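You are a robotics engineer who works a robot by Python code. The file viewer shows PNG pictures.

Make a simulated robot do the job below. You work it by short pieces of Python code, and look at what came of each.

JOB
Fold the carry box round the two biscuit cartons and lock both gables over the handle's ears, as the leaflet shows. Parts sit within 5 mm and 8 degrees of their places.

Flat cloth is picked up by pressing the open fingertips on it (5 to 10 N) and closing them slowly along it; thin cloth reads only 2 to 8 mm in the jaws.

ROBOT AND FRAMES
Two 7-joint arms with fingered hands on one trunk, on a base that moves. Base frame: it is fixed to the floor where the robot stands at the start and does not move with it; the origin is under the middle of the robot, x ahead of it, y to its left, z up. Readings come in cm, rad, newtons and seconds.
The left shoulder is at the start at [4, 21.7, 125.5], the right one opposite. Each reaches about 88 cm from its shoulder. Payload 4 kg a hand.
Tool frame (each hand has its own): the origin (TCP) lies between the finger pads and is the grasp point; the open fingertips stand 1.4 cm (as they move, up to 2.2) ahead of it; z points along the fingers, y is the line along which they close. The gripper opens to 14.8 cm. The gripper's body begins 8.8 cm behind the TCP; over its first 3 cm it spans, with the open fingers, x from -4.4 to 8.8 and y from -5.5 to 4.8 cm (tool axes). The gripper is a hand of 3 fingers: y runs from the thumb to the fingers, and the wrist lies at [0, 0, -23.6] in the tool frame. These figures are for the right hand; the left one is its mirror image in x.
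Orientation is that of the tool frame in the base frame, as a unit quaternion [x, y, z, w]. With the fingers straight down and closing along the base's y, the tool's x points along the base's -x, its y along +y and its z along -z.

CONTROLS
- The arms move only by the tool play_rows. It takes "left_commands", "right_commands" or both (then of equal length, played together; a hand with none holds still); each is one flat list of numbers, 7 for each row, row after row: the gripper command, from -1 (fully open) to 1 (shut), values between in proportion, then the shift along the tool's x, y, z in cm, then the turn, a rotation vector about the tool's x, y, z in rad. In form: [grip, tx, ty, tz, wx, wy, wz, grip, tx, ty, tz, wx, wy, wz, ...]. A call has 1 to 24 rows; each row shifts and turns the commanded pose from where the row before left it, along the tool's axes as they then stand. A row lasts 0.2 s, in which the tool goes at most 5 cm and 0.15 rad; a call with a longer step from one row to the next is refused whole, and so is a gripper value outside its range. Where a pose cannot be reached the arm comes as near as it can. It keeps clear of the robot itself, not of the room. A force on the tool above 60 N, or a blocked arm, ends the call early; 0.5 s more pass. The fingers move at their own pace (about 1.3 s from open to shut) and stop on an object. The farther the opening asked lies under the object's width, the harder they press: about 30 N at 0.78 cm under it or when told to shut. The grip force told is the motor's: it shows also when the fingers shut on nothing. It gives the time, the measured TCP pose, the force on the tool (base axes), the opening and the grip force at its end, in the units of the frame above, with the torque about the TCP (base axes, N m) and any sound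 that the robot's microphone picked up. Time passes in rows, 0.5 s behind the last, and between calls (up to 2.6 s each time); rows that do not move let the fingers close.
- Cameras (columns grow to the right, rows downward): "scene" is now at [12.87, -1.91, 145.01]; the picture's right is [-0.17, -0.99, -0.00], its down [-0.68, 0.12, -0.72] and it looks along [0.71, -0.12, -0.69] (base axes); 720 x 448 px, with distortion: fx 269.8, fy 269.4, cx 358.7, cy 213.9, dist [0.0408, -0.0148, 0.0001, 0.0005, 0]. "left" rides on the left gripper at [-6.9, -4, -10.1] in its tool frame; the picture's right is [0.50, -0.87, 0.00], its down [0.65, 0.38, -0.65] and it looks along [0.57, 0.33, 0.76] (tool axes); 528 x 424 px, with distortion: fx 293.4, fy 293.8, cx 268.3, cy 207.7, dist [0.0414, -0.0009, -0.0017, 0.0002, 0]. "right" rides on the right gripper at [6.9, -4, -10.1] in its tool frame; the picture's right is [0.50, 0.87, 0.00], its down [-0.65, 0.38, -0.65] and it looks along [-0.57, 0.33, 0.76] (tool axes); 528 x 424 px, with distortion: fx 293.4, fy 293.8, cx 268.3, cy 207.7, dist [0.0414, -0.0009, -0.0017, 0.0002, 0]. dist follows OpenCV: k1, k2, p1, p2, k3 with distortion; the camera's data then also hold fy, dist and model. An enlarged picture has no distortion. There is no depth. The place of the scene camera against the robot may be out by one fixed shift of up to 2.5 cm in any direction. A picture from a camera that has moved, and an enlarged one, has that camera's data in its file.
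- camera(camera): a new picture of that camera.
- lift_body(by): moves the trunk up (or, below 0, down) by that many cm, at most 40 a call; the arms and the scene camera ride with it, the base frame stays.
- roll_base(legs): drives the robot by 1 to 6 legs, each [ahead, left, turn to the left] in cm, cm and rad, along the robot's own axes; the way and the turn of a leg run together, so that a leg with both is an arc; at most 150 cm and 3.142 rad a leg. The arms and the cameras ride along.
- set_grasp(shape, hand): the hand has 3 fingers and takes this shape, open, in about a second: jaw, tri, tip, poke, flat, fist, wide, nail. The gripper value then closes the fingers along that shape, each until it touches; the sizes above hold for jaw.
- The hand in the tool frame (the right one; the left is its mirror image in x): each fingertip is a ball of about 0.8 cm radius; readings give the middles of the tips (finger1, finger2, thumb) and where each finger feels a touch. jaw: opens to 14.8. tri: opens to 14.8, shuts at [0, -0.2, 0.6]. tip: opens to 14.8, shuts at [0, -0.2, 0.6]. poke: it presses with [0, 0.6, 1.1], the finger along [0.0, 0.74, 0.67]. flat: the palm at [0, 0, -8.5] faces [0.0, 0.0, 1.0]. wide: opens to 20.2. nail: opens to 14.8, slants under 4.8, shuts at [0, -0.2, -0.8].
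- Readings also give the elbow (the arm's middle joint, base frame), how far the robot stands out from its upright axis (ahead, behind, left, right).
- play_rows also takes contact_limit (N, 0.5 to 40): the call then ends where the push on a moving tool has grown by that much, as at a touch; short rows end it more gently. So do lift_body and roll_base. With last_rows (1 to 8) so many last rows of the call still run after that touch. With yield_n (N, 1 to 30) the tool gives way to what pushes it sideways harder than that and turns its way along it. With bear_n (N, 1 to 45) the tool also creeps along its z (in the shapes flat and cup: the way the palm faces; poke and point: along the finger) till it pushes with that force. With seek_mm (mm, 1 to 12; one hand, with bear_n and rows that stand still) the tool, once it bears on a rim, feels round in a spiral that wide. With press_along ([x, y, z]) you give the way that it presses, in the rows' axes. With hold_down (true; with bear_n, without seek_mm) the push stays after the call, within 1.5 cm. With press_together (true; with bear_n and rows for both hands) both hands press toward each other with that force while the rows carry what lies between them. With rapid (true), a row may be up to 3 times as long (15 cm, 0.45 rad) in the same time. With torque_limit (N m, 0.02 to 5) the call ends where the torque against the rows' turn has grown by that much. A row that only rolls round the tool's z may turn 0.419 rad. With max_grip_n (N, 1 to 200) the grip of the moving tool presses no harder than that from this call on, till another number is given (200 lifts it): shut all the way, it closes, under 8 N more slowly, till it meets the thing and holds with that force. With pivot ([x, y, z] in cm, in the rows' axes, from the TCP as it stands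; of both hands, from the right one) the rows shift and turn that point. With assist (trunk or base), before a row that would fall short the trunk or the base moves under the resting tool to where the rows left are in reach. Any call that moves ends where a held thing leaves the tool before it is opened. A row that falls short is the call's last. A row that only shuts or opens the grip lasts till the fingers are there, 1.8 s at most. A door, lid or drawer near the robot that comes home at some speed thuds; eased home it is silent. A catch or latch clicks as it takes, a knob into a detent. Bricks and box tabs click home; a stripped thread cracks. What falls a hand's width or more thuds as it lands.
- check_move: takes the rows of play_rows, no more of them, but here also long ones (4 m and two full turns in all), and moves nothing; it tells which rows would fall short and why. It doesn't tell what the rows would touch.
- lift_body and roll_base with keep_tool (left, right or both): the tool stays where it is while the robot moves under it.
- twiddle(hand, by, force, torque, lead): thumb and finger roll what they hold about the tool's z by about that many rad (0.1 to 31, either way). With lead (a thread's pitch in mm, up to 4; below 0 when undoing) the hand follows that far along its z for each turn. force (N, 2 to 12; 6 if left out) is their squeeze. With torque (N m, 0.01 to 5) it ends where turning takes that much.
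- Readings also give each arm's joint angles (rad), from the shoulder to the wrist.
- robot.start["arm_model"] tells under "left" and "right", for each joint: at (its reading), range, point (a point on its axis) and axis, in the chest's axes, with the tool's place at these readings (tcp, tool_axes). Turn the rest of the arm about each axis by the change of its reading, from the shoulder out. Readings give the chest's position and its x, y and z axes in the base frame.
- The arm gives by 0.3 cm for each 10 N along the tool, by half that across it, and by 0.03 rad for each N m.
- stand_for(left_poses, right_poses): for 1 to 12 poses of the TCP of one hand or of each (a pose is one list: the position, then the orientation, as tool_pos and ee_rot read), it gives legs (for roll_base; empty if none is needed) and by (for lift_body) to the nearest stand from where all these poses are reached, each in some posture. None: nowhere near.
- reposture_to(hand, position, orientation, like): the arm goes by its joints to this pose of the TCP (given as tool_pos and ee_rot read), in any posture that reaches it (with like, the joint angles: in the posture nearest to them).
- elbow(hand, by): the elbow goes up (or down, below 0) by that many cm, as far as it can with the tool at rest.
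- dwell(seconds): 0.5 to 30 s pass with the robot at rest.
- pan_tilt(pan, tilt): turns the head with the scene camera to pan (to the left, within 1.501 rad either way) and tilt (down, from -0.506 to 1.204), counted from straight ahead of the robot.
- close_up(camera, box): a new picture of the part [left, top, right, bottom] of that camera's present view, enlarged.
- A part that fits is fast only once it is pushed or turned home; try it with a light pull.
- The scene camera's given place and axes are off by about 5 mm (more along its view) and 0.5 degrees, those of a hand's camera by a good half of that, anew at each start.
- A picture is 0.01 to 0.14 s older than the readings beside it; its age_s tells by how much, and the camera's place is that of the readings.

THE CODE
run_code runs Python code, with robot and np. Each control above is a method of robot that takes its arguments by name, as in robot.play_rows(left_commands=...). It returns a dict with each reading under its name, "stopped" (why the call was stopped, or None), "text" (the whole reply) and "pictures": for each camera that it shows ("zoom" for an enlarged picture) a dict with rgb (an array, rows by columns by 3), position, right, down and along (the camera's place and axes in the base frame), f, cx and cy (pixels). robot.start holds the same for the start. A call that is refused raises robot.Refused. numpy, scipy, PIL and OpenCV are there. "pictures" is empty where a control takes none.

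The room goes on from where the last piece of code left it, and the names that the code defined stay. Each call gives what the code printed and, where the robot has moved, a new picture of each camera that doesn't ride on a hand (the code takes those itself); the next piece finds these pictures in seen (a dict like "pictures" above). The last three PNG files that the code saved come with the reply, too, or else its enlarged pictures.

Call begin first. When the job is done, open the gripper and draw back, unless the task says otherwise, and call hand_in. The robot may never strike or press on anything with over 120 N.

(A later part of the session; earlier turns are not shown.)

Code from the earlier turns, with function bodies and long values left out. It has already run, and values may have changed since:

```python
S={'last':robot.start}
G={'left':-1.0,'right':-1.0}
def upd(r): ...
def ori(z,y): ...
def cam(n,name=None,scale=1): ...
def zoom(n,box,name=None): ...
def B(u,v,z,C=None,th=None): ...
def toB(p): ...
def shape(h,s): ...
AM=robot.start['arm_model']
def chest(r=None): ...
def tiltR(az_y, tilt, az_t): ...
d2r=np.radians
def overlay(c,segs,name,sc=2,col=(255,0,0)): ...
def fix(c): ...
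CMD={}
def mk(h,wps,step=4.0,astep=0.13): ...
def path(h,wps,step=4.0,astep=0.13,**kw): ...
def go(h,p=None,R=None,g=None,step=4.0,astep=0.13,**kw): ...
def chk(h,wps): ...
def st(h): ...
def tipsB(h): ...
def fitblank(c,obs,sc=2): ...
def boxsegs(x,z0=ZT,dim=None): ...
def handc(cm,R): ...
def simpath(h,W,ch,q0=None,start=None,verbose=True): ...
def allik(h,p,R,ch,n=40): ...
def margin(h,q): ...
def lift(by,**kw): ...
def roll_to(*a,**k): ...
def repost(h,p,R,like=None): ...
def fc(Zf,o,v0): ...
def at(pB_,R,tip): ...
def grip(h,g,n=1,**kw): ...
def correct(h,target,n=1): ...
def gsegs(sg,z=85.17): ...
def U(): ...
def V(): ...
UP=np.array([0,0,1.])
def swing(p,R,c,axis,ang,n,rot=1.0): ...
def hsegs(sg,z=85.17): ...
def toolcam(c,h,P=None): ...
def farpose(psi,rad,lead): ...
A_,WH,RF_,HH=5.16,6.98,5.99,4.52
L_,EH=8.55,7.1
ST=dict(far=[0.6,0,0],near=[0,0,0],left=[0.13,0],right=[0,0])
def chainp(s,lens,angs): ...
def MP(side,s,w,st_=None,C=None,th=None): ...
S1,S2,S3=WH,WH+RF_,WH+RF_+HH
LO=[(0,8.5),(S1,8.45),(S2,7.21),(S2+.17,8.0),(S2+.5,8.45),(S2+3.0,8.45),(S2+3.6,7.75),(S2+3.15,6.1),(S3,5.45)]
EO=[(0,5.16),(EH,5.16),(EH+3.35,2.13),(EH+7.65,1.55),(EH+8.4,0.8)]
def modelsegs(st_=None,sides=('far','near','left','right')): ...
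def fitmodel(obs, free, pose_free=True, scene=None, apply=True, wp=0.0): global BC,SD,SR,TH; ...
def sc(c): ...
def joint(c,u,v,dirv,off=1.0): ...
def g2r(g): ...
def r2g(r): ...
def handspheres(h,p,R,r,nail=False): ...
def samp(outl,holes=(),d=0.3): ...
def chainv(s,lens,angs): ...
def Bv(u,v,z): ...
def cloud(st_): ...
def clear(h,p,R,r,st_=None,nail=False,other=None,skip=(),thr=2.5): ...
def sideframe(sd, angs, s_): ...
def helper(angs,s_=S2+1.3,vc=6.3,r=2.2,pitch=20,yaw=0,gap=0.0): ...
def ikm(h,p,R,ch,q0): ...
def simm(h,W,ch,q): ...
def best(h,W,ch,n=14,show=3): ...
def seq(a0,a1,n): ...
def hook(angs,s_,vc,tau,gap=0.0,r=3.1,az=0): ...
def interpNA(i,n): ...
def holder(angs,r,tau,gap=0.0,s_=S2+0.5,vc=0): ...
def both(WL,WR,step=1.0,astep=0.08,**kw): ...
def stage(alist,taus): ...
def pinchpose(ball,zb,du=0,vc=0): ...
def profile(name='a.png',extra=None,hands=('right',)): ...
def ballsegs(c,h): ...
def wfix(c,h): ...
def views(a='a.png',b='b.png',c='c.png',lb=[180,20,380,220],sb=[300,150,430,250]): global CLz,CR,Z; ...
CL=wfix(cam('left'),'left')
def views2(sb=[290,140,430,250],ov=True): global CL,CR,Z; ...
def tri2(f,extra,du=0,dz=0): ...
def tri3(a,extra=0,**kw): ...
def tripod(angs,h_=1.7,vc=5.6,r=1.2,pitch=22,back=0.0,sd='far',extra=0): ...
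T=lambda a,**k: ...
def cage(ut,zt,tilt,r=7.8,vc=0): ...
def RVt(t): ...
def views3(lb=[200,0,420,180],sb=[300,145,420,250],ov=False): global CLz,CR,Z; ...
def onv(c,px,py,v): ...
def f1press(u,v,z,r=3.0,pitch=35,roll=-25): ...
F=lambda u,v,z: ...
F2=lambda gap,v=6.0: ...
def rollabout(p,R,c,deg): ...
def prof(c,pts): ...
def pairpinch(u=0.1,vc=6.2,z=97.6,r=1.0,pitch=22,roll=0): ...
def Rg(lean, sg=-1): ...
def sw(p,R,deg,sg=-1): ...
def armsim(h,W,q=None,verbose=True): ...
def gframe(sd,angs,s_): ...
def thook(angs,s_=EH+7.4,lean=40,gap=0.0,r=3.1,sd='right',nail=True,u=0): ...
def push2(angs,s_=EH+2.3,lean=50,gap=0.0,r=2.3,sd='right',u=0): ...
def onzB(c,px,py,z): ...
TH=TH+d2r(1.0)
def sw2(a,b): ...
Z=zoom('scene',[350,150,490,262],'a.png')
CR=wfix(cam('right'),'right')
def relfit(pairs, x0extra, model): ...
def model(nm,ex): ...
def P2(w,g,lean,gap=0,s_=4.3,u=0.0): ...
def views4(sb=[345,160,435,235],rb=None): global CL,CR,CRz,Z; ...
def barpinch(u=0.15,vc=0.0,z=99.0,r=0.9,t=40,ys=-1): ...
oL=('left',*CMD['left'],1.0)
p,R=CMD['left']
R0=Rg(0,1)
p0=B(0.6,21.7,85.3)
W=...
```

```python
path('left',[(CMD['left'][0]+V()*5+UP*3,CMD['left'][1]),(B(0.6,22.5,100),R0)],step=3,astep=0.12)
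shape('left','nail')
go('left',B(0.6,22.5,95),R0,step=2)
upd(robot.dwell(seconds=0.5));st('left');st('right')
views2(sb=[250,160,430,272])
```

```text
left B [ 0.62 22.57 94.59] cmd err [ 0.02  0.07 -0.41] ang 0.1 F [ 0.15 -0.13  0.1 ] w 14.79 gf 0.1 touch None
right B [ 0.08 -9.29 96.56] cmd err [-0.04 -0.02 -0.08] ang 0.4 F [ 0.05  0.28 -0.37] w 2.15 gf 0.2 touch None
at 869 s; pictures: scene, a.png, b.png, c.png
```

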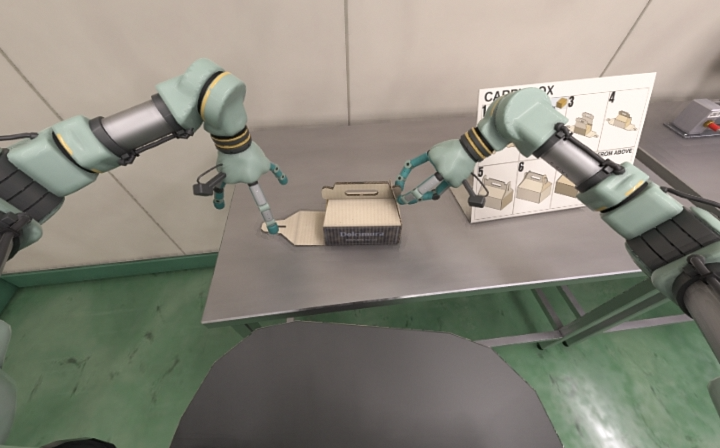

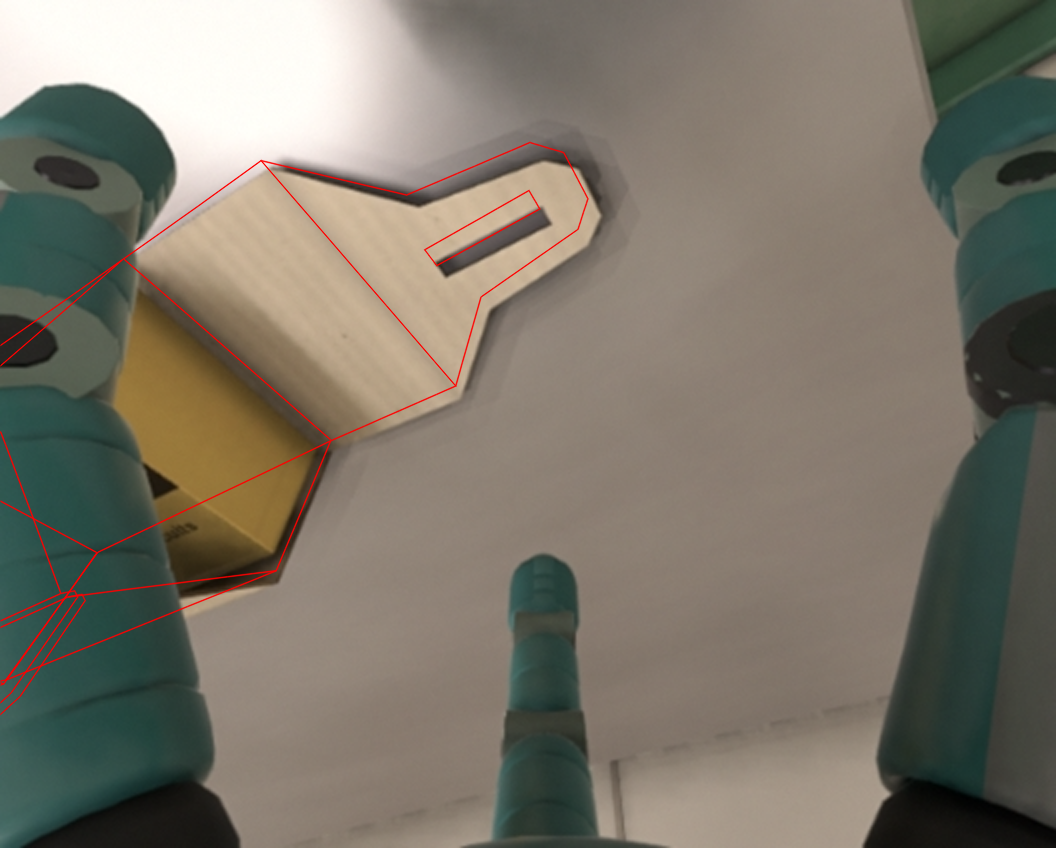

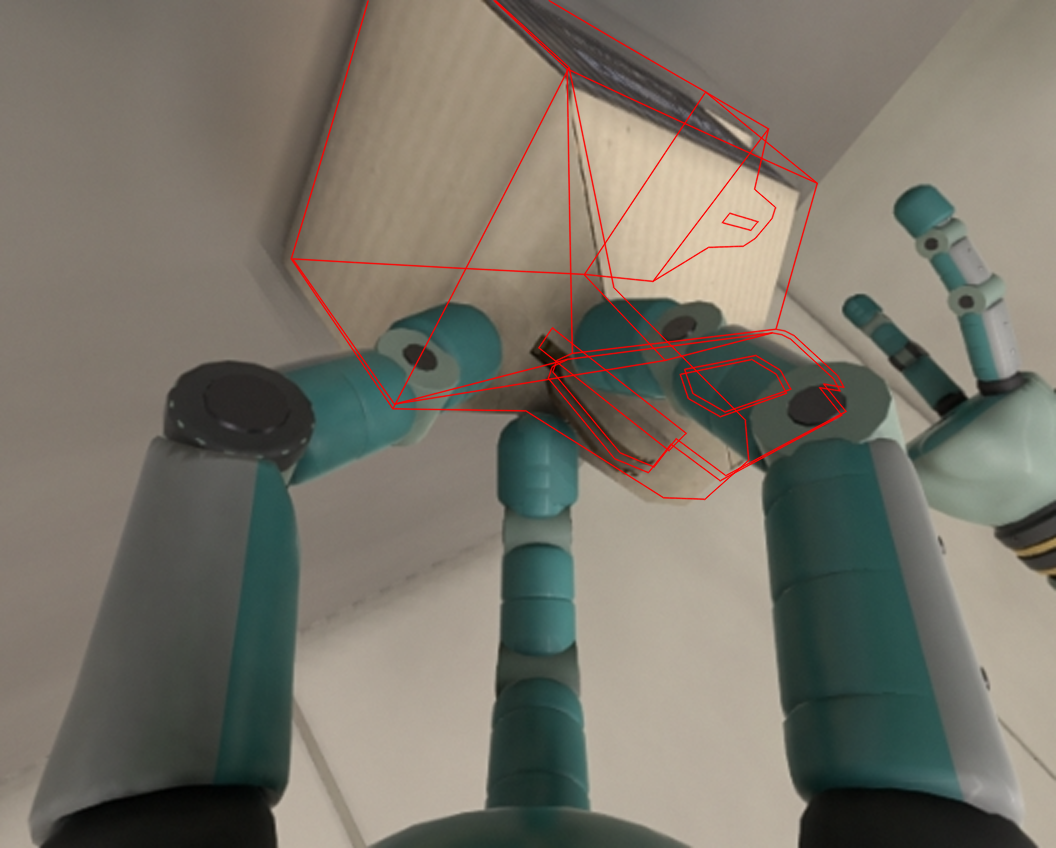

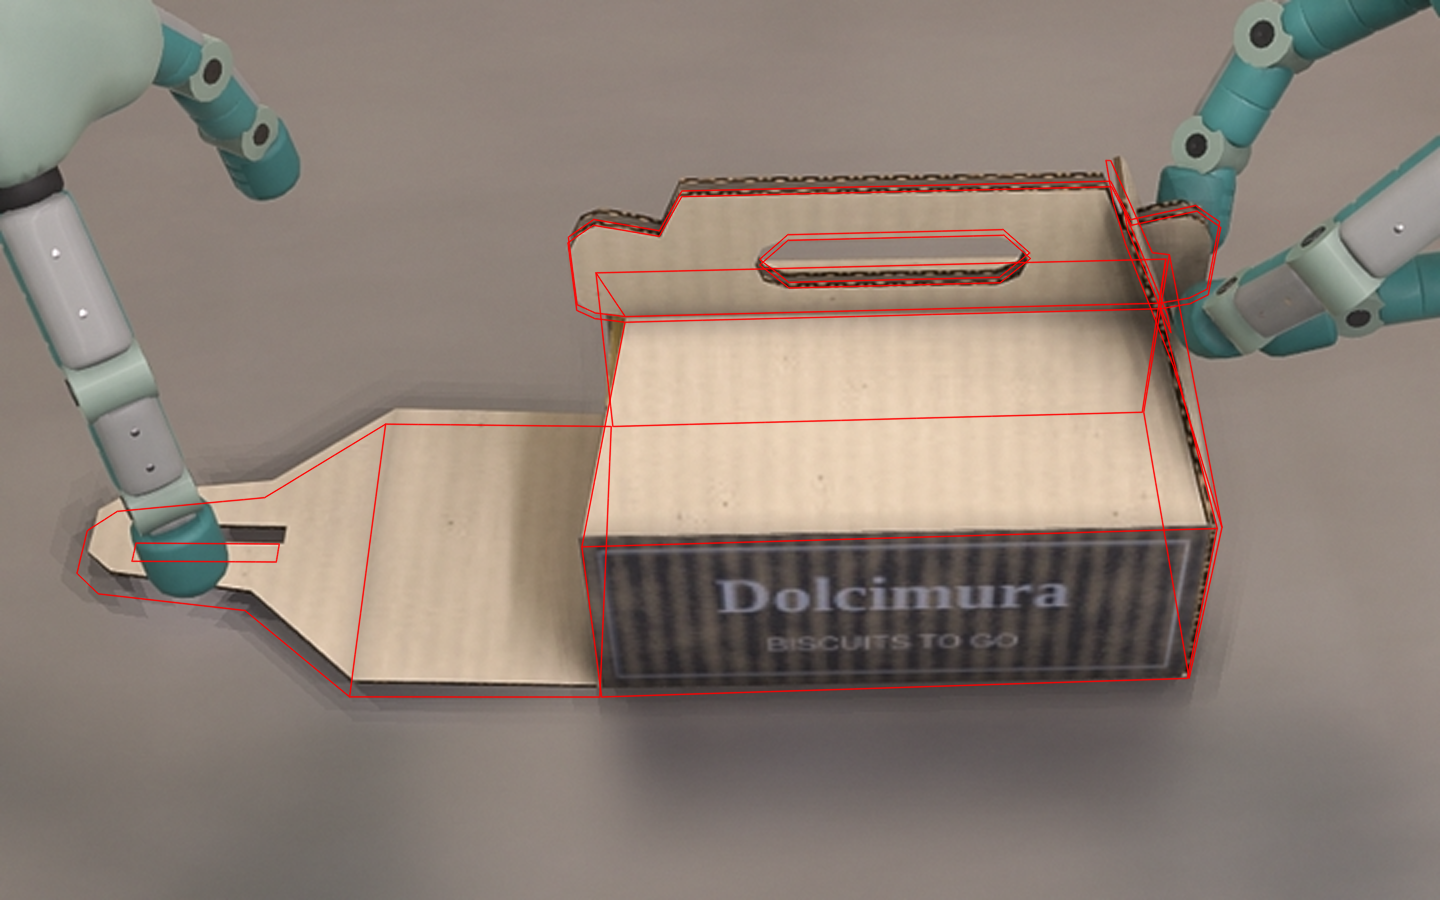

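```python
zz=lambda s:85.3+s*np.sin(d2r(3))
for nm,(x,y),s in[('slot out',(546,215),13.99),('slot in',(441,270),9.78),('tip',(590,191),15.5),('crease far',(272,168),7.1),('crease near',(461,400),7.1),('hinge near',(336,445),0)]:
    print(nm,onzB(CL,x,y,zz(s)),'model v',8.55+s)
print('scene',[onzB(fix(Z),x,y,zz(s)) for (x,y),s in[((145.5,531),13.99),((286.5,534.5),9.78),((396,408),7.1),((354,680),7.1)]])
print('right cam: slot bottom',onzB(CR,540,345,toB(MP('right',EH+2.68,0))[2]+0.06),toB(MP('right',EH+2.68,0)))
```

```text
slot out [ 0.61 22.61] model v 22.54
slot in [ 0.54 18.39] model v 18.33
tip [ 0.61 24.2 ] model v 24.05
crease far [-4.83 15.82] model v 15.65
crease near [ 5.85 15.45] model v 15.65
hinge near [5.43 8.67] model v 8.55
scene [array([ 0.72, 22.27]), array([ 0.6, 18.1]), array([ 5.71, 15.33]), array([-4.67, 15.53])]
right cam: slot bottom [ 0.19 -7.65] [ 0.   -7.55 94.73]
at 869 s; pictures: none, as the robot has not moved
```

```python
BC=B(0.30,0.0,85.2);TH=TH-0.0138;RV=tiltR(TH+np.pi,0,0)
print(np.degrees(TH),BC)
r=path('right',[P2(90,22,42,gap=0.05,u=-0.05)],step=0.15,contact_limit=2,soft=True);st('right')
R0=Rg(0,1)
go('left',B(0,21.9,89),R0,g=0.31,step=2)
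grip('left',0.31,3);st('left');print(tipsB('left'))
CL=wfix(cam('left'),'left');overlay(CL,modelsegs(),'a.png')
Z=zoom('scene',[240,170,360,245]);overlay(fix(Z),[],'c.png')
```

```text
-3.349103177270481 [ 66.64 -13.53  85.2 ]
right B [ 0.02 -8.98 96.47] cmd err [ 0.07 -0.12  0.  ] ang 0.6 F [ 0.3 -1.6  1.1] w 2.19 gf 0.1 touch [None, [-1.09, 1.2, 1.52], None]
left B [-0.09 21.84 88.63] cmd err [-0.09 -0.06 -0.37] ang 0.4 F [ 0.07  0.05 -0.07] w 5.07 gf 0.0 touch None
[[-2.8  20.25 89.25]
 [ 2.72 20.22 89.24]
 [-0.05 25.2  89.15]]
at 872 s; pictures: scene, a.png, c.png
```

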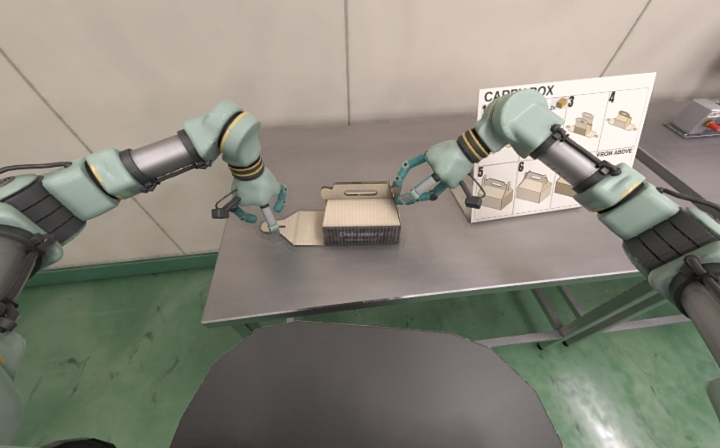

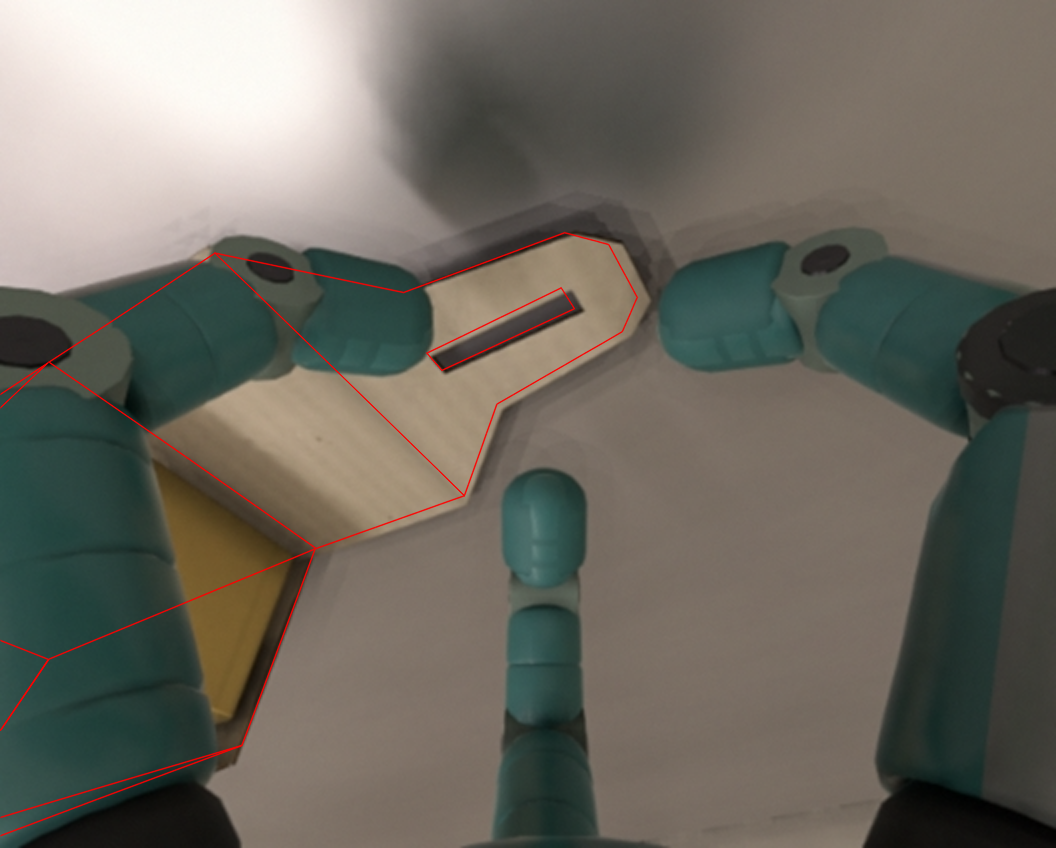

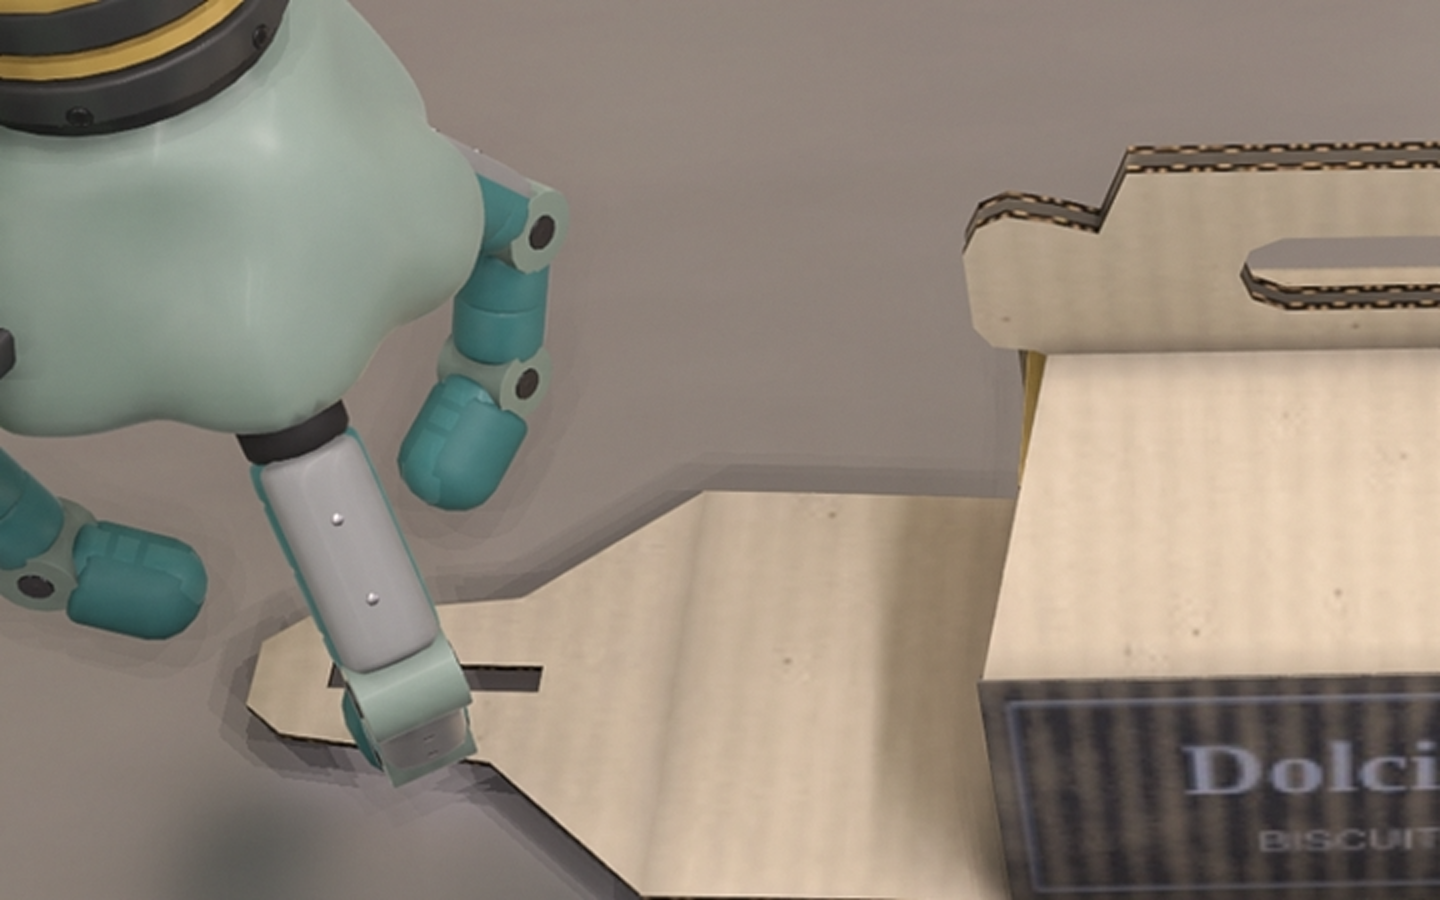

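```python
print(onzB(CL,636,272,zz(15.5)),onzB(CL,578,300,zz(14)),onzB(CL,439,363,zz(9.78)))
BC=B(0.03,0.25,85.2)
go('left',B(0.05,21.85,86.8),R0,step=1)
r=go('left',B(0.05,21.85,85.2),R0,step=0.2,contact_limit=2.5,soft=True);st('left');print(tipsB('left'))
CL=wfix(cam('left'),'left');overlay(CL,[],'a.png')
```

```text
[ 0.14 24.29] [ 0.14 22.73] [ 0.06 18.45]
STOP stopped in row 8 (left hand): the force on the tool changed by as much as was asked; the commanded pose now li
left B [ 0.06 21.85 85.2 ] cmd err [0. 0. 0.] ang 0.0 F [ 0.  -0.8  0.9] w 5.06 gf 0.0 touch [[-2.6, 1.51, 0.21], None, None]
[[-2.87 20.18 85.81]
 [ 2.9  20.19 85.77]
 [ 0.09 25.21 85.71]]
at 876 s; pictures: scene, a.png
```

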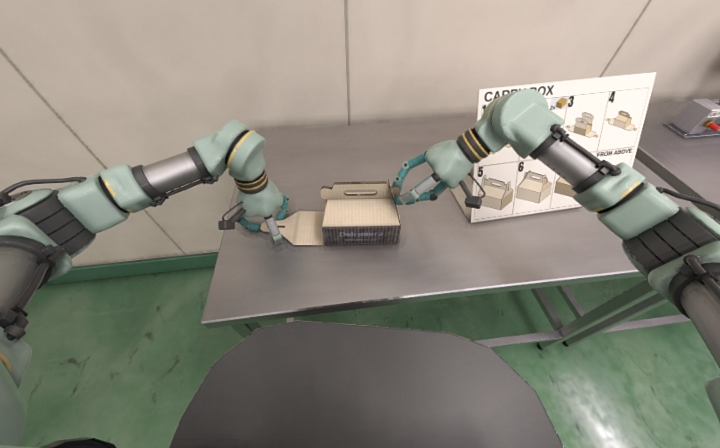

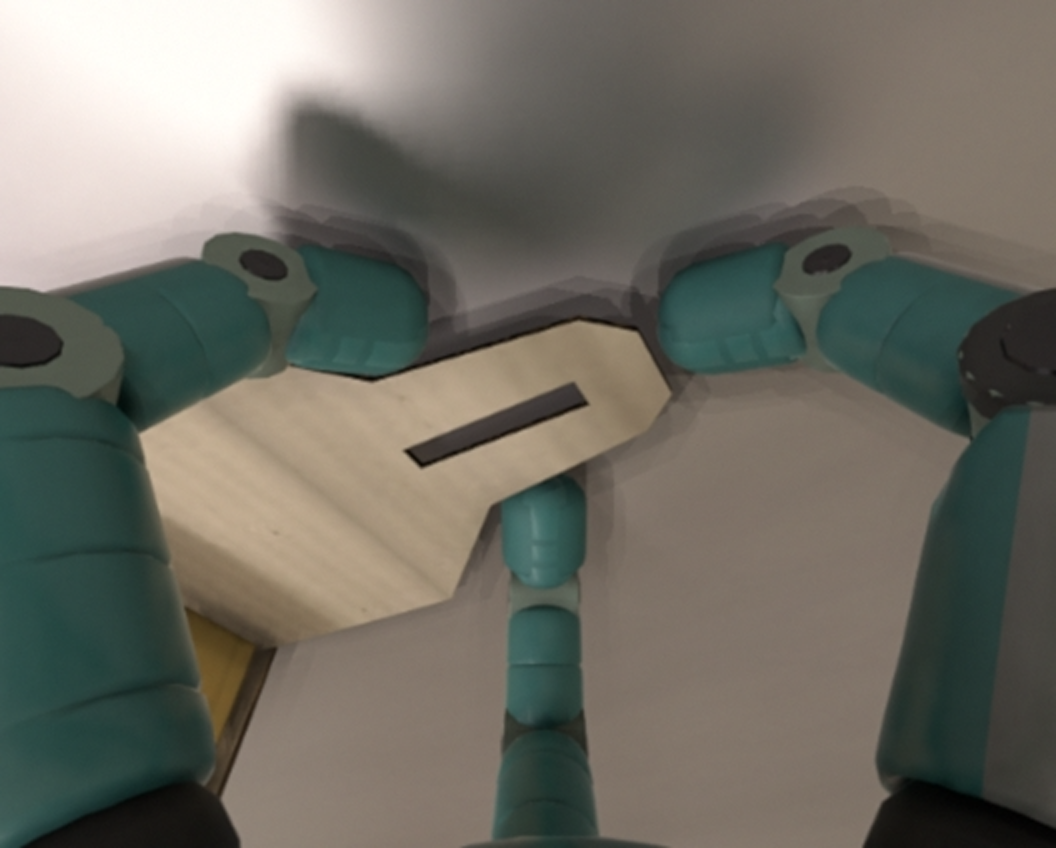

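```python
grip('left',G['left'],2,bear_n=3);st('left')
grip('left',1,6,bear_n=3,max_grip_n=5);st('left');print(tipsB('left'))
CL=wfix(cam('left'),'left');overlay(CL,[],'a.png')
Z=zoom('scene',[240,170,360,245]);overlay(fix(Z),[],'c.png')
```

```text
left B [ 0.06 21.86 85.2 ] cmd err [0. 0. 0.] ang 0.0 F [-0.22 -0.43  1.65] w 5.06 gf 0.0 touch [[-2.61, 1.56, 0.2], [2.51, 1.46, 0.25], None]
left B [ 0.07 21.85 84.93] cmd err [0. 0. 0.] ang 0.0 F [-0.08  0.01  3.32] w 4.19 gf 5.3 touch [[-1.88, 1.4, -0.65], [1.93, 1.41, -0.85], [-0.04, -2.78, -0.52]]
[[-2.43 20.55 85.83]
 [ 2.59 20.57 85.77]
 [ 0.05 24.66 85.64]]
at 879 s; pictures: scene, a.png, c.png
```

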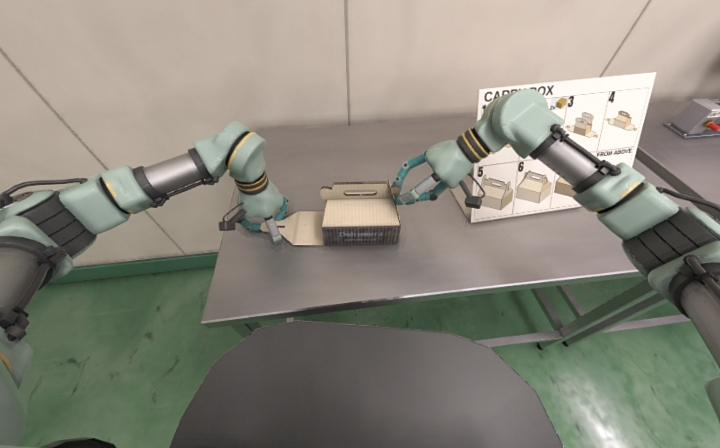

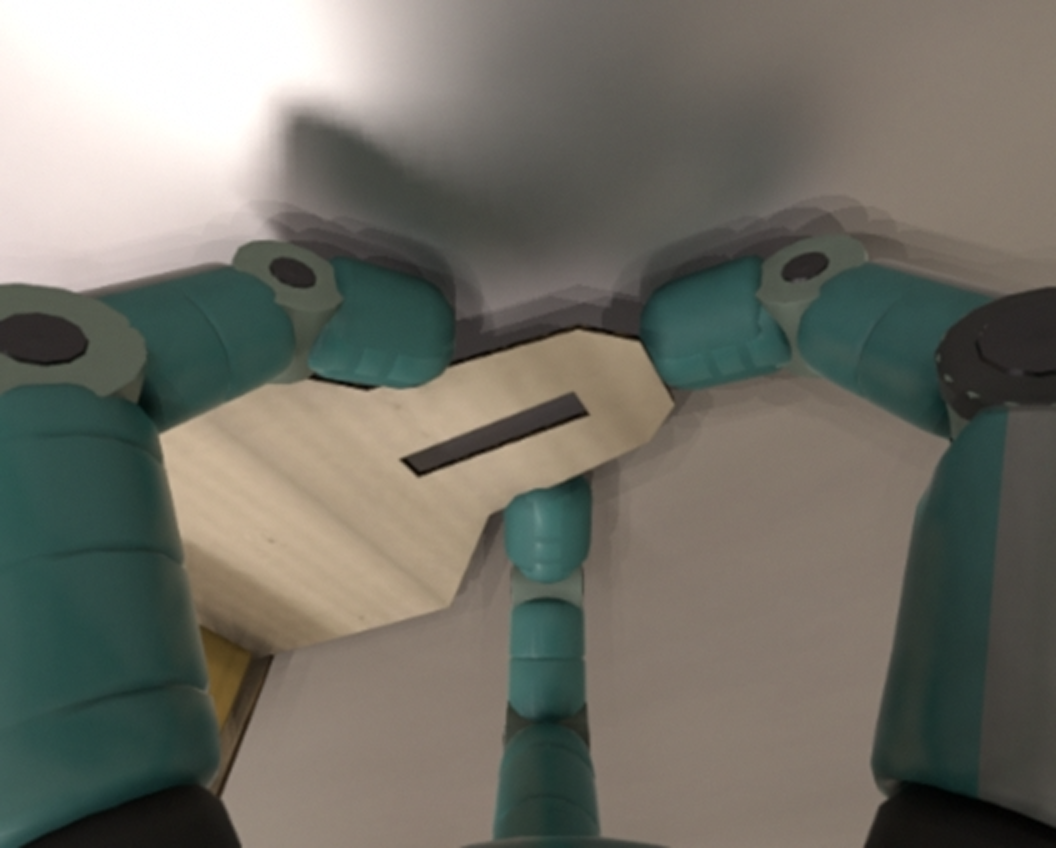

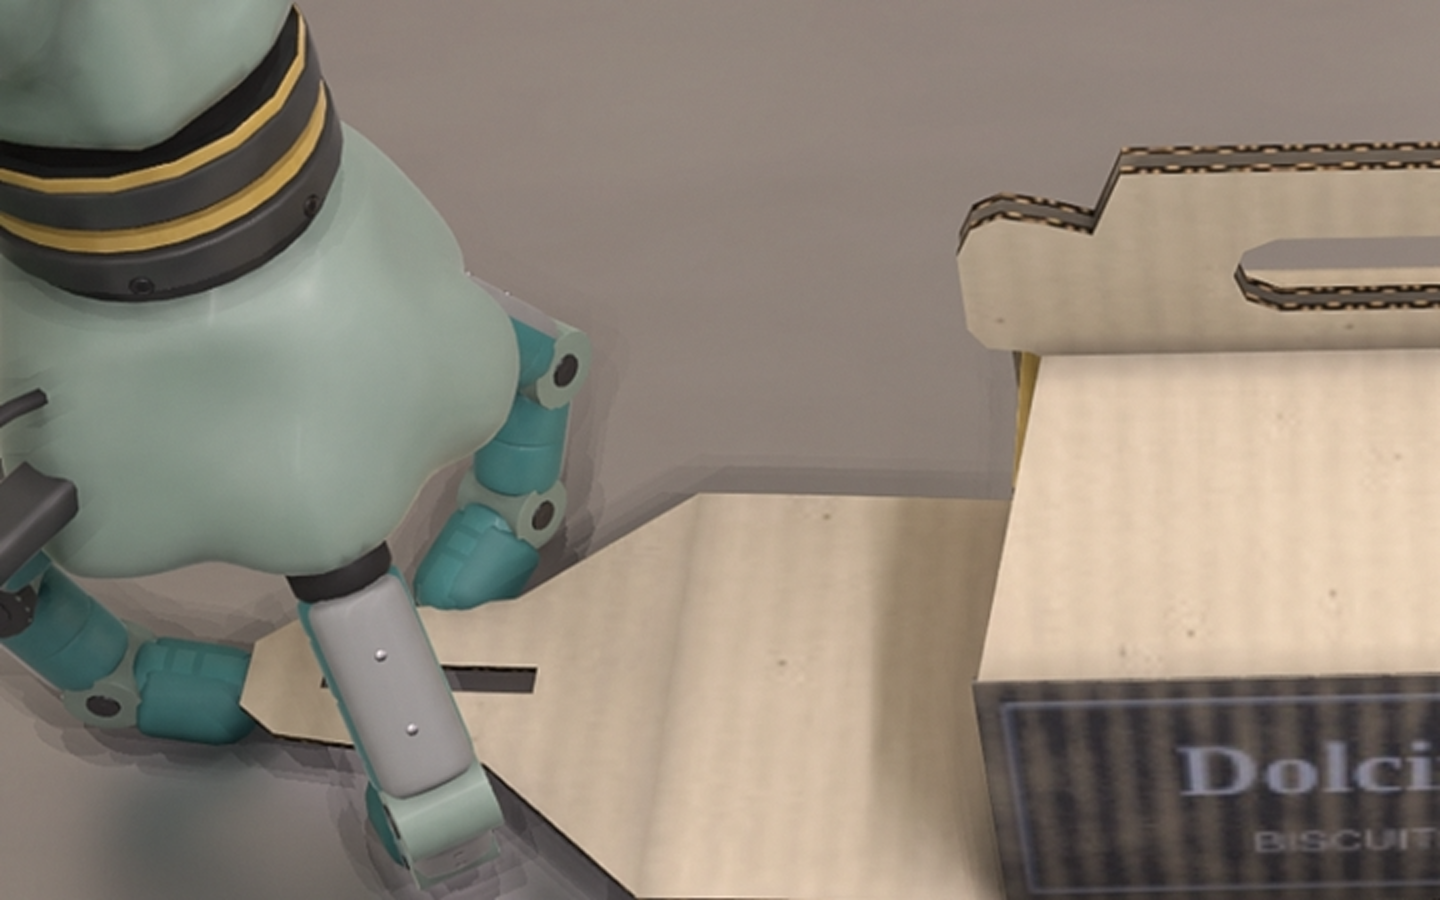

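```python
BC=B(0.0,0.1,85.2)
pS,RS=CMD['left'];pS=pS+UP*0.1
def swl(a,ah=None):
    ah=a*35/42 if ah is None else ah
    c=pS+UP*0.8
    Rh=sw(pS,RS,ah,1)[1];cc=sw(c,RS,a,1)[0]
    return cc+(Rh*RS.inv()).apply(pS-c),Rh
oR=('right',*CMD['right'],1.7)
for a in(20,30,36,42):
    st_=dict(ST);st_['left']=[d2r(a+3),0]
    print(a,toB(swl(a)[0]),clear('left',*swl(a),2.8,st_,nail=True,other=oR))
r=path('left',[swl(a) for a in(2,5,10,15,20)],step=0.6,astep=0.05);st('left');st('right')
views2(sb=[250,160,430,272],ov=False)
```

```text
20 [ 0.07 20.95 89.54] {'left': ('f1tip', -0.4)}
30 [ 0.07 19.98 91.61] {'left': ('f1tip', -0.4)}
36 [ 0.07 19.23 92.77] {'left': ('f1tip', -0.4)}
42 [ 0.07 18.36 93.83] {'far': ('body', 2.2), 'near': ('body', 2.2), 'left': ('f1tip', -0.4)}
STOP stopped in row 9 (left hand): the held thing left the tool; the commanded pose is now the measured one
t 881.8 stopped stopped in row 9 (left hand): the held thing left the tool; the commanded pose is now the measured one
  left [67.82  7.78 89.35] y [-0.06 -0.96 -0.28] z [ 0.02  0.28 -0.96] F [ 0.   0.1 -0.5] w 4.11 gf 4.7
  right [ 66.1  -22.28  96.3 ] y [0.04 0.74 0.67] z [ 0.03  0.67 -0.74] F [-0.5 -0.3 -0.9] w 2.11 gf 0.1
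  * left_touch: [[-1.94, 1.35, -0.76], [1.93, 1.39, -0.86], -]
Traceback (most recent call last):
  File "code186", line 12, in <module>
    r=path('left',[swl(a) for a in(2,5,10,15,20)],step=0.6,astep=0.05);st('left');st('right')
  File "code41", line 39, in path
    return play(rows,None,**kw) if h=='left' else play(None,rows,**kw)
           ~~~~^^^^^^^^^^^^^^^^
  File "code41", line 28, in play
    brief(r); raise Halt(r['stopped'])
              ^^^^^^^^^^^^^^^^^^^^^^^^
Halt: stopped in row 9 (left hand): the held thing left the tool; the commanded pose is now the measured one
at 882 s; pictures: scene
```

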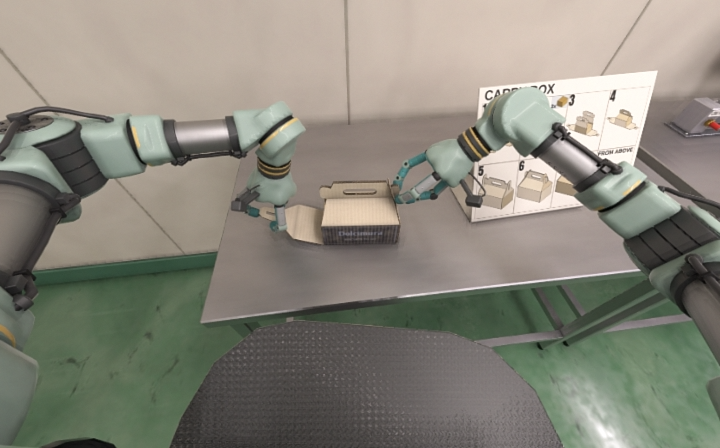

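```python
upd(robot.dwell(seconds=0.5));st('left');st('right');print(tipsB('left'),S['last']['left_joint angles'],chest())
views2(sb=[240,160,420,272],ov=False)
```

```text
left B [-0.1  21.01 89.34] cmd err [-0.    0.02 -0.01] ang 0.0 F [-0.1  -0.35 -0.65] w 4.11 gf 5.1 touch [[-1.9, 1.42, -0.73], [1.9, 1.37, -0.9], None]
right B [-0.06 -9.11 96.29] cmd err [ 0.02  0.09 -0.18] ang 0.5 F [0.03 0.11 0.03] w 2.11 gf 0.0 touch None
[[-2.59 19.51 89.82]
 [ 2.42 19.54 89.78]
 [-0.12 23.5  90.83]] [1.431, 0.625, -1.637, 1.717, -2.539, 2.112, 2.051] (array([ 15.39,  -8.11, 120.67]), array([[ 0.99,  0.16,  0.01],
       [-0.16,  0.99, -0.  ],
       [-0.01,  0.  ,  1.  ]]))
at 885 s; pictures: scene, a.png, b.png, c.png
```

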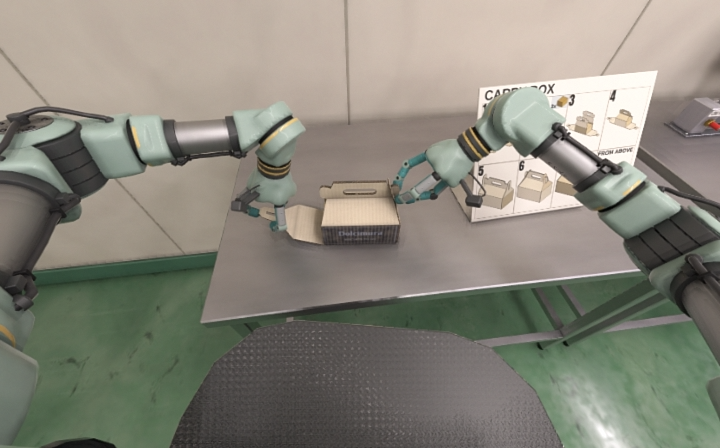

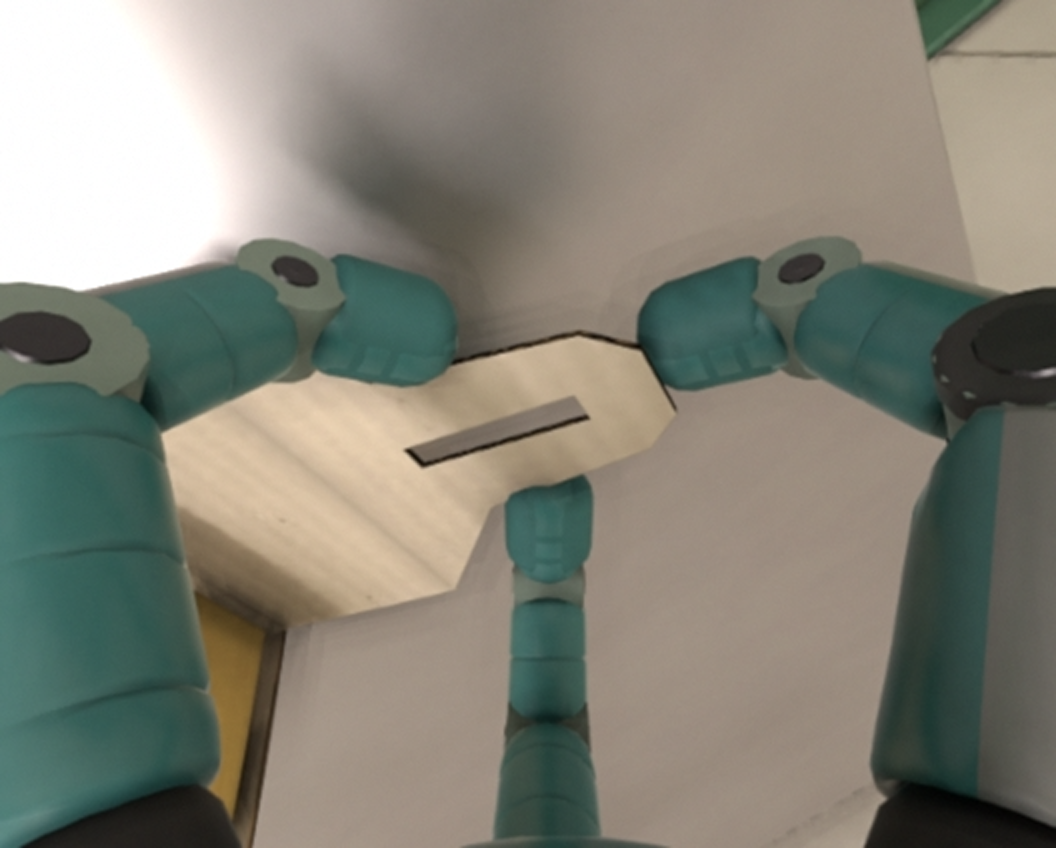

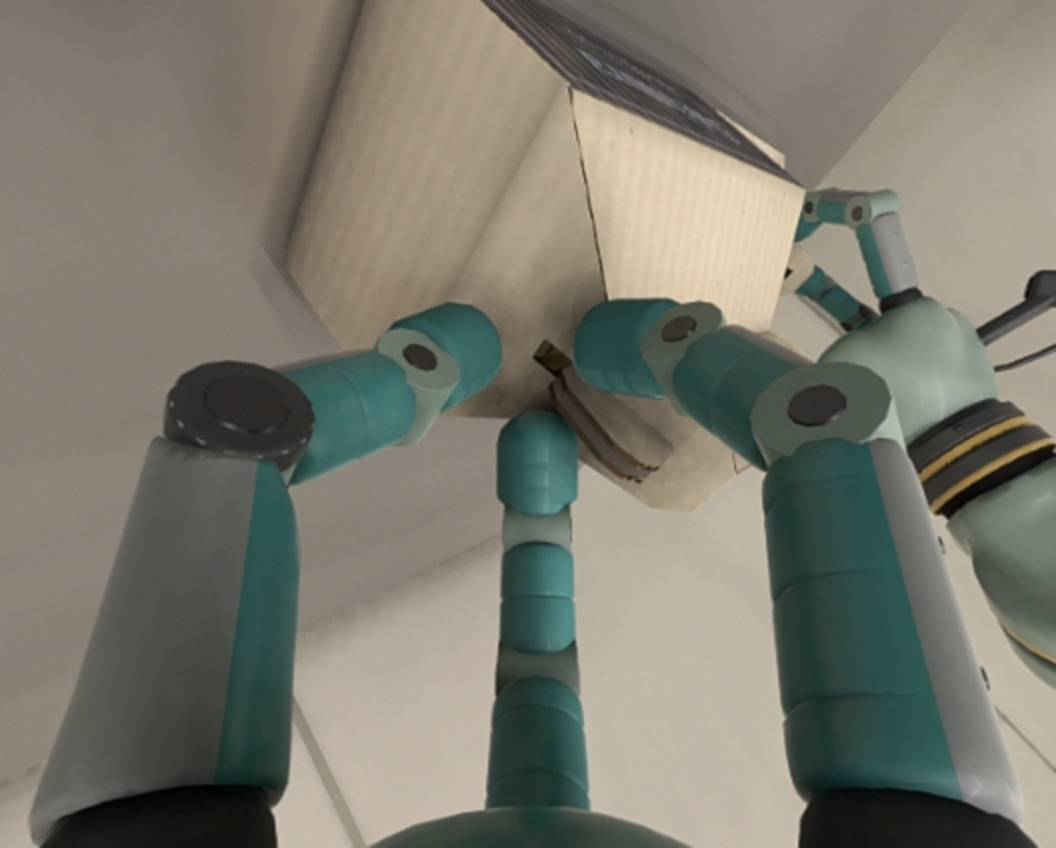

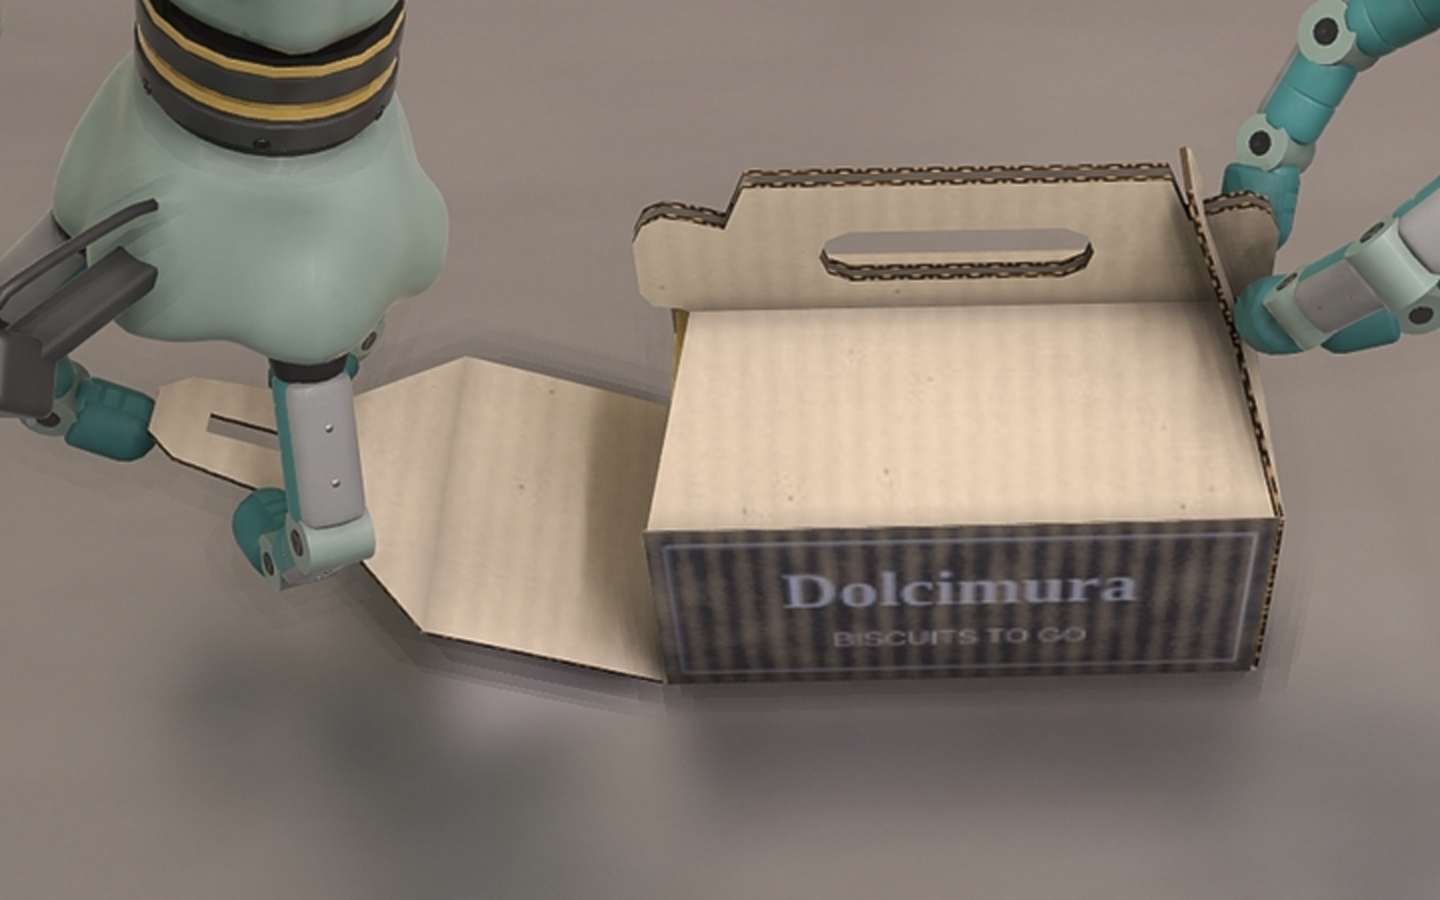

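```python
for seg in([24,28,32],[36,39,42]):
    r=path('left',[swl(a) for a in seg],step=0.5,astep=0.04,soft=True);st('left');st('right')
    if r['stopped']: break
print(S['last']['left_joint angles'])
views2(sb=[240,140,420,252],ov=False)
```

```text
left B [ 0.02 19.66 92.22] cmd err [-0.05 -0.08  0.21] ang 0.1 F [ 0.3  0.  -1.7] w 4.1 gf 4.9 touch [[-1.91, 1.3, -0.82], [1.89, 1.36, -0.86], None]
right B [-0.06 -9.14 96.29] cmd err [ 0.02  0.06 -0.18] ang 0.8 F [-0.2  0.2  0.4] w 2.11 gf 0.0 touch None
left B [ 0.15 18.35 93.88] cmd err [ 0.08 -0.01  0.05] ang 0.2 F [-0.2 -0.4 -0.6] w 4.1 gf 4.7 touch [[-1.85, 1.21, -0.8], [1.93, 1.37, -0.88], None]
right B [-0.14 -9.25 96.37] cmd err [-0.06 -0.05 -0.1 ] ang 0.8 F [-0.1  0.1  0. ] w 2.11 gf 0.0 touch None
[1.634, 0.353, -1.939, 1.585, -2.498, 2.285, 2.061]
at 892 s; pictures: scene, a.png, b.png, c.png
```

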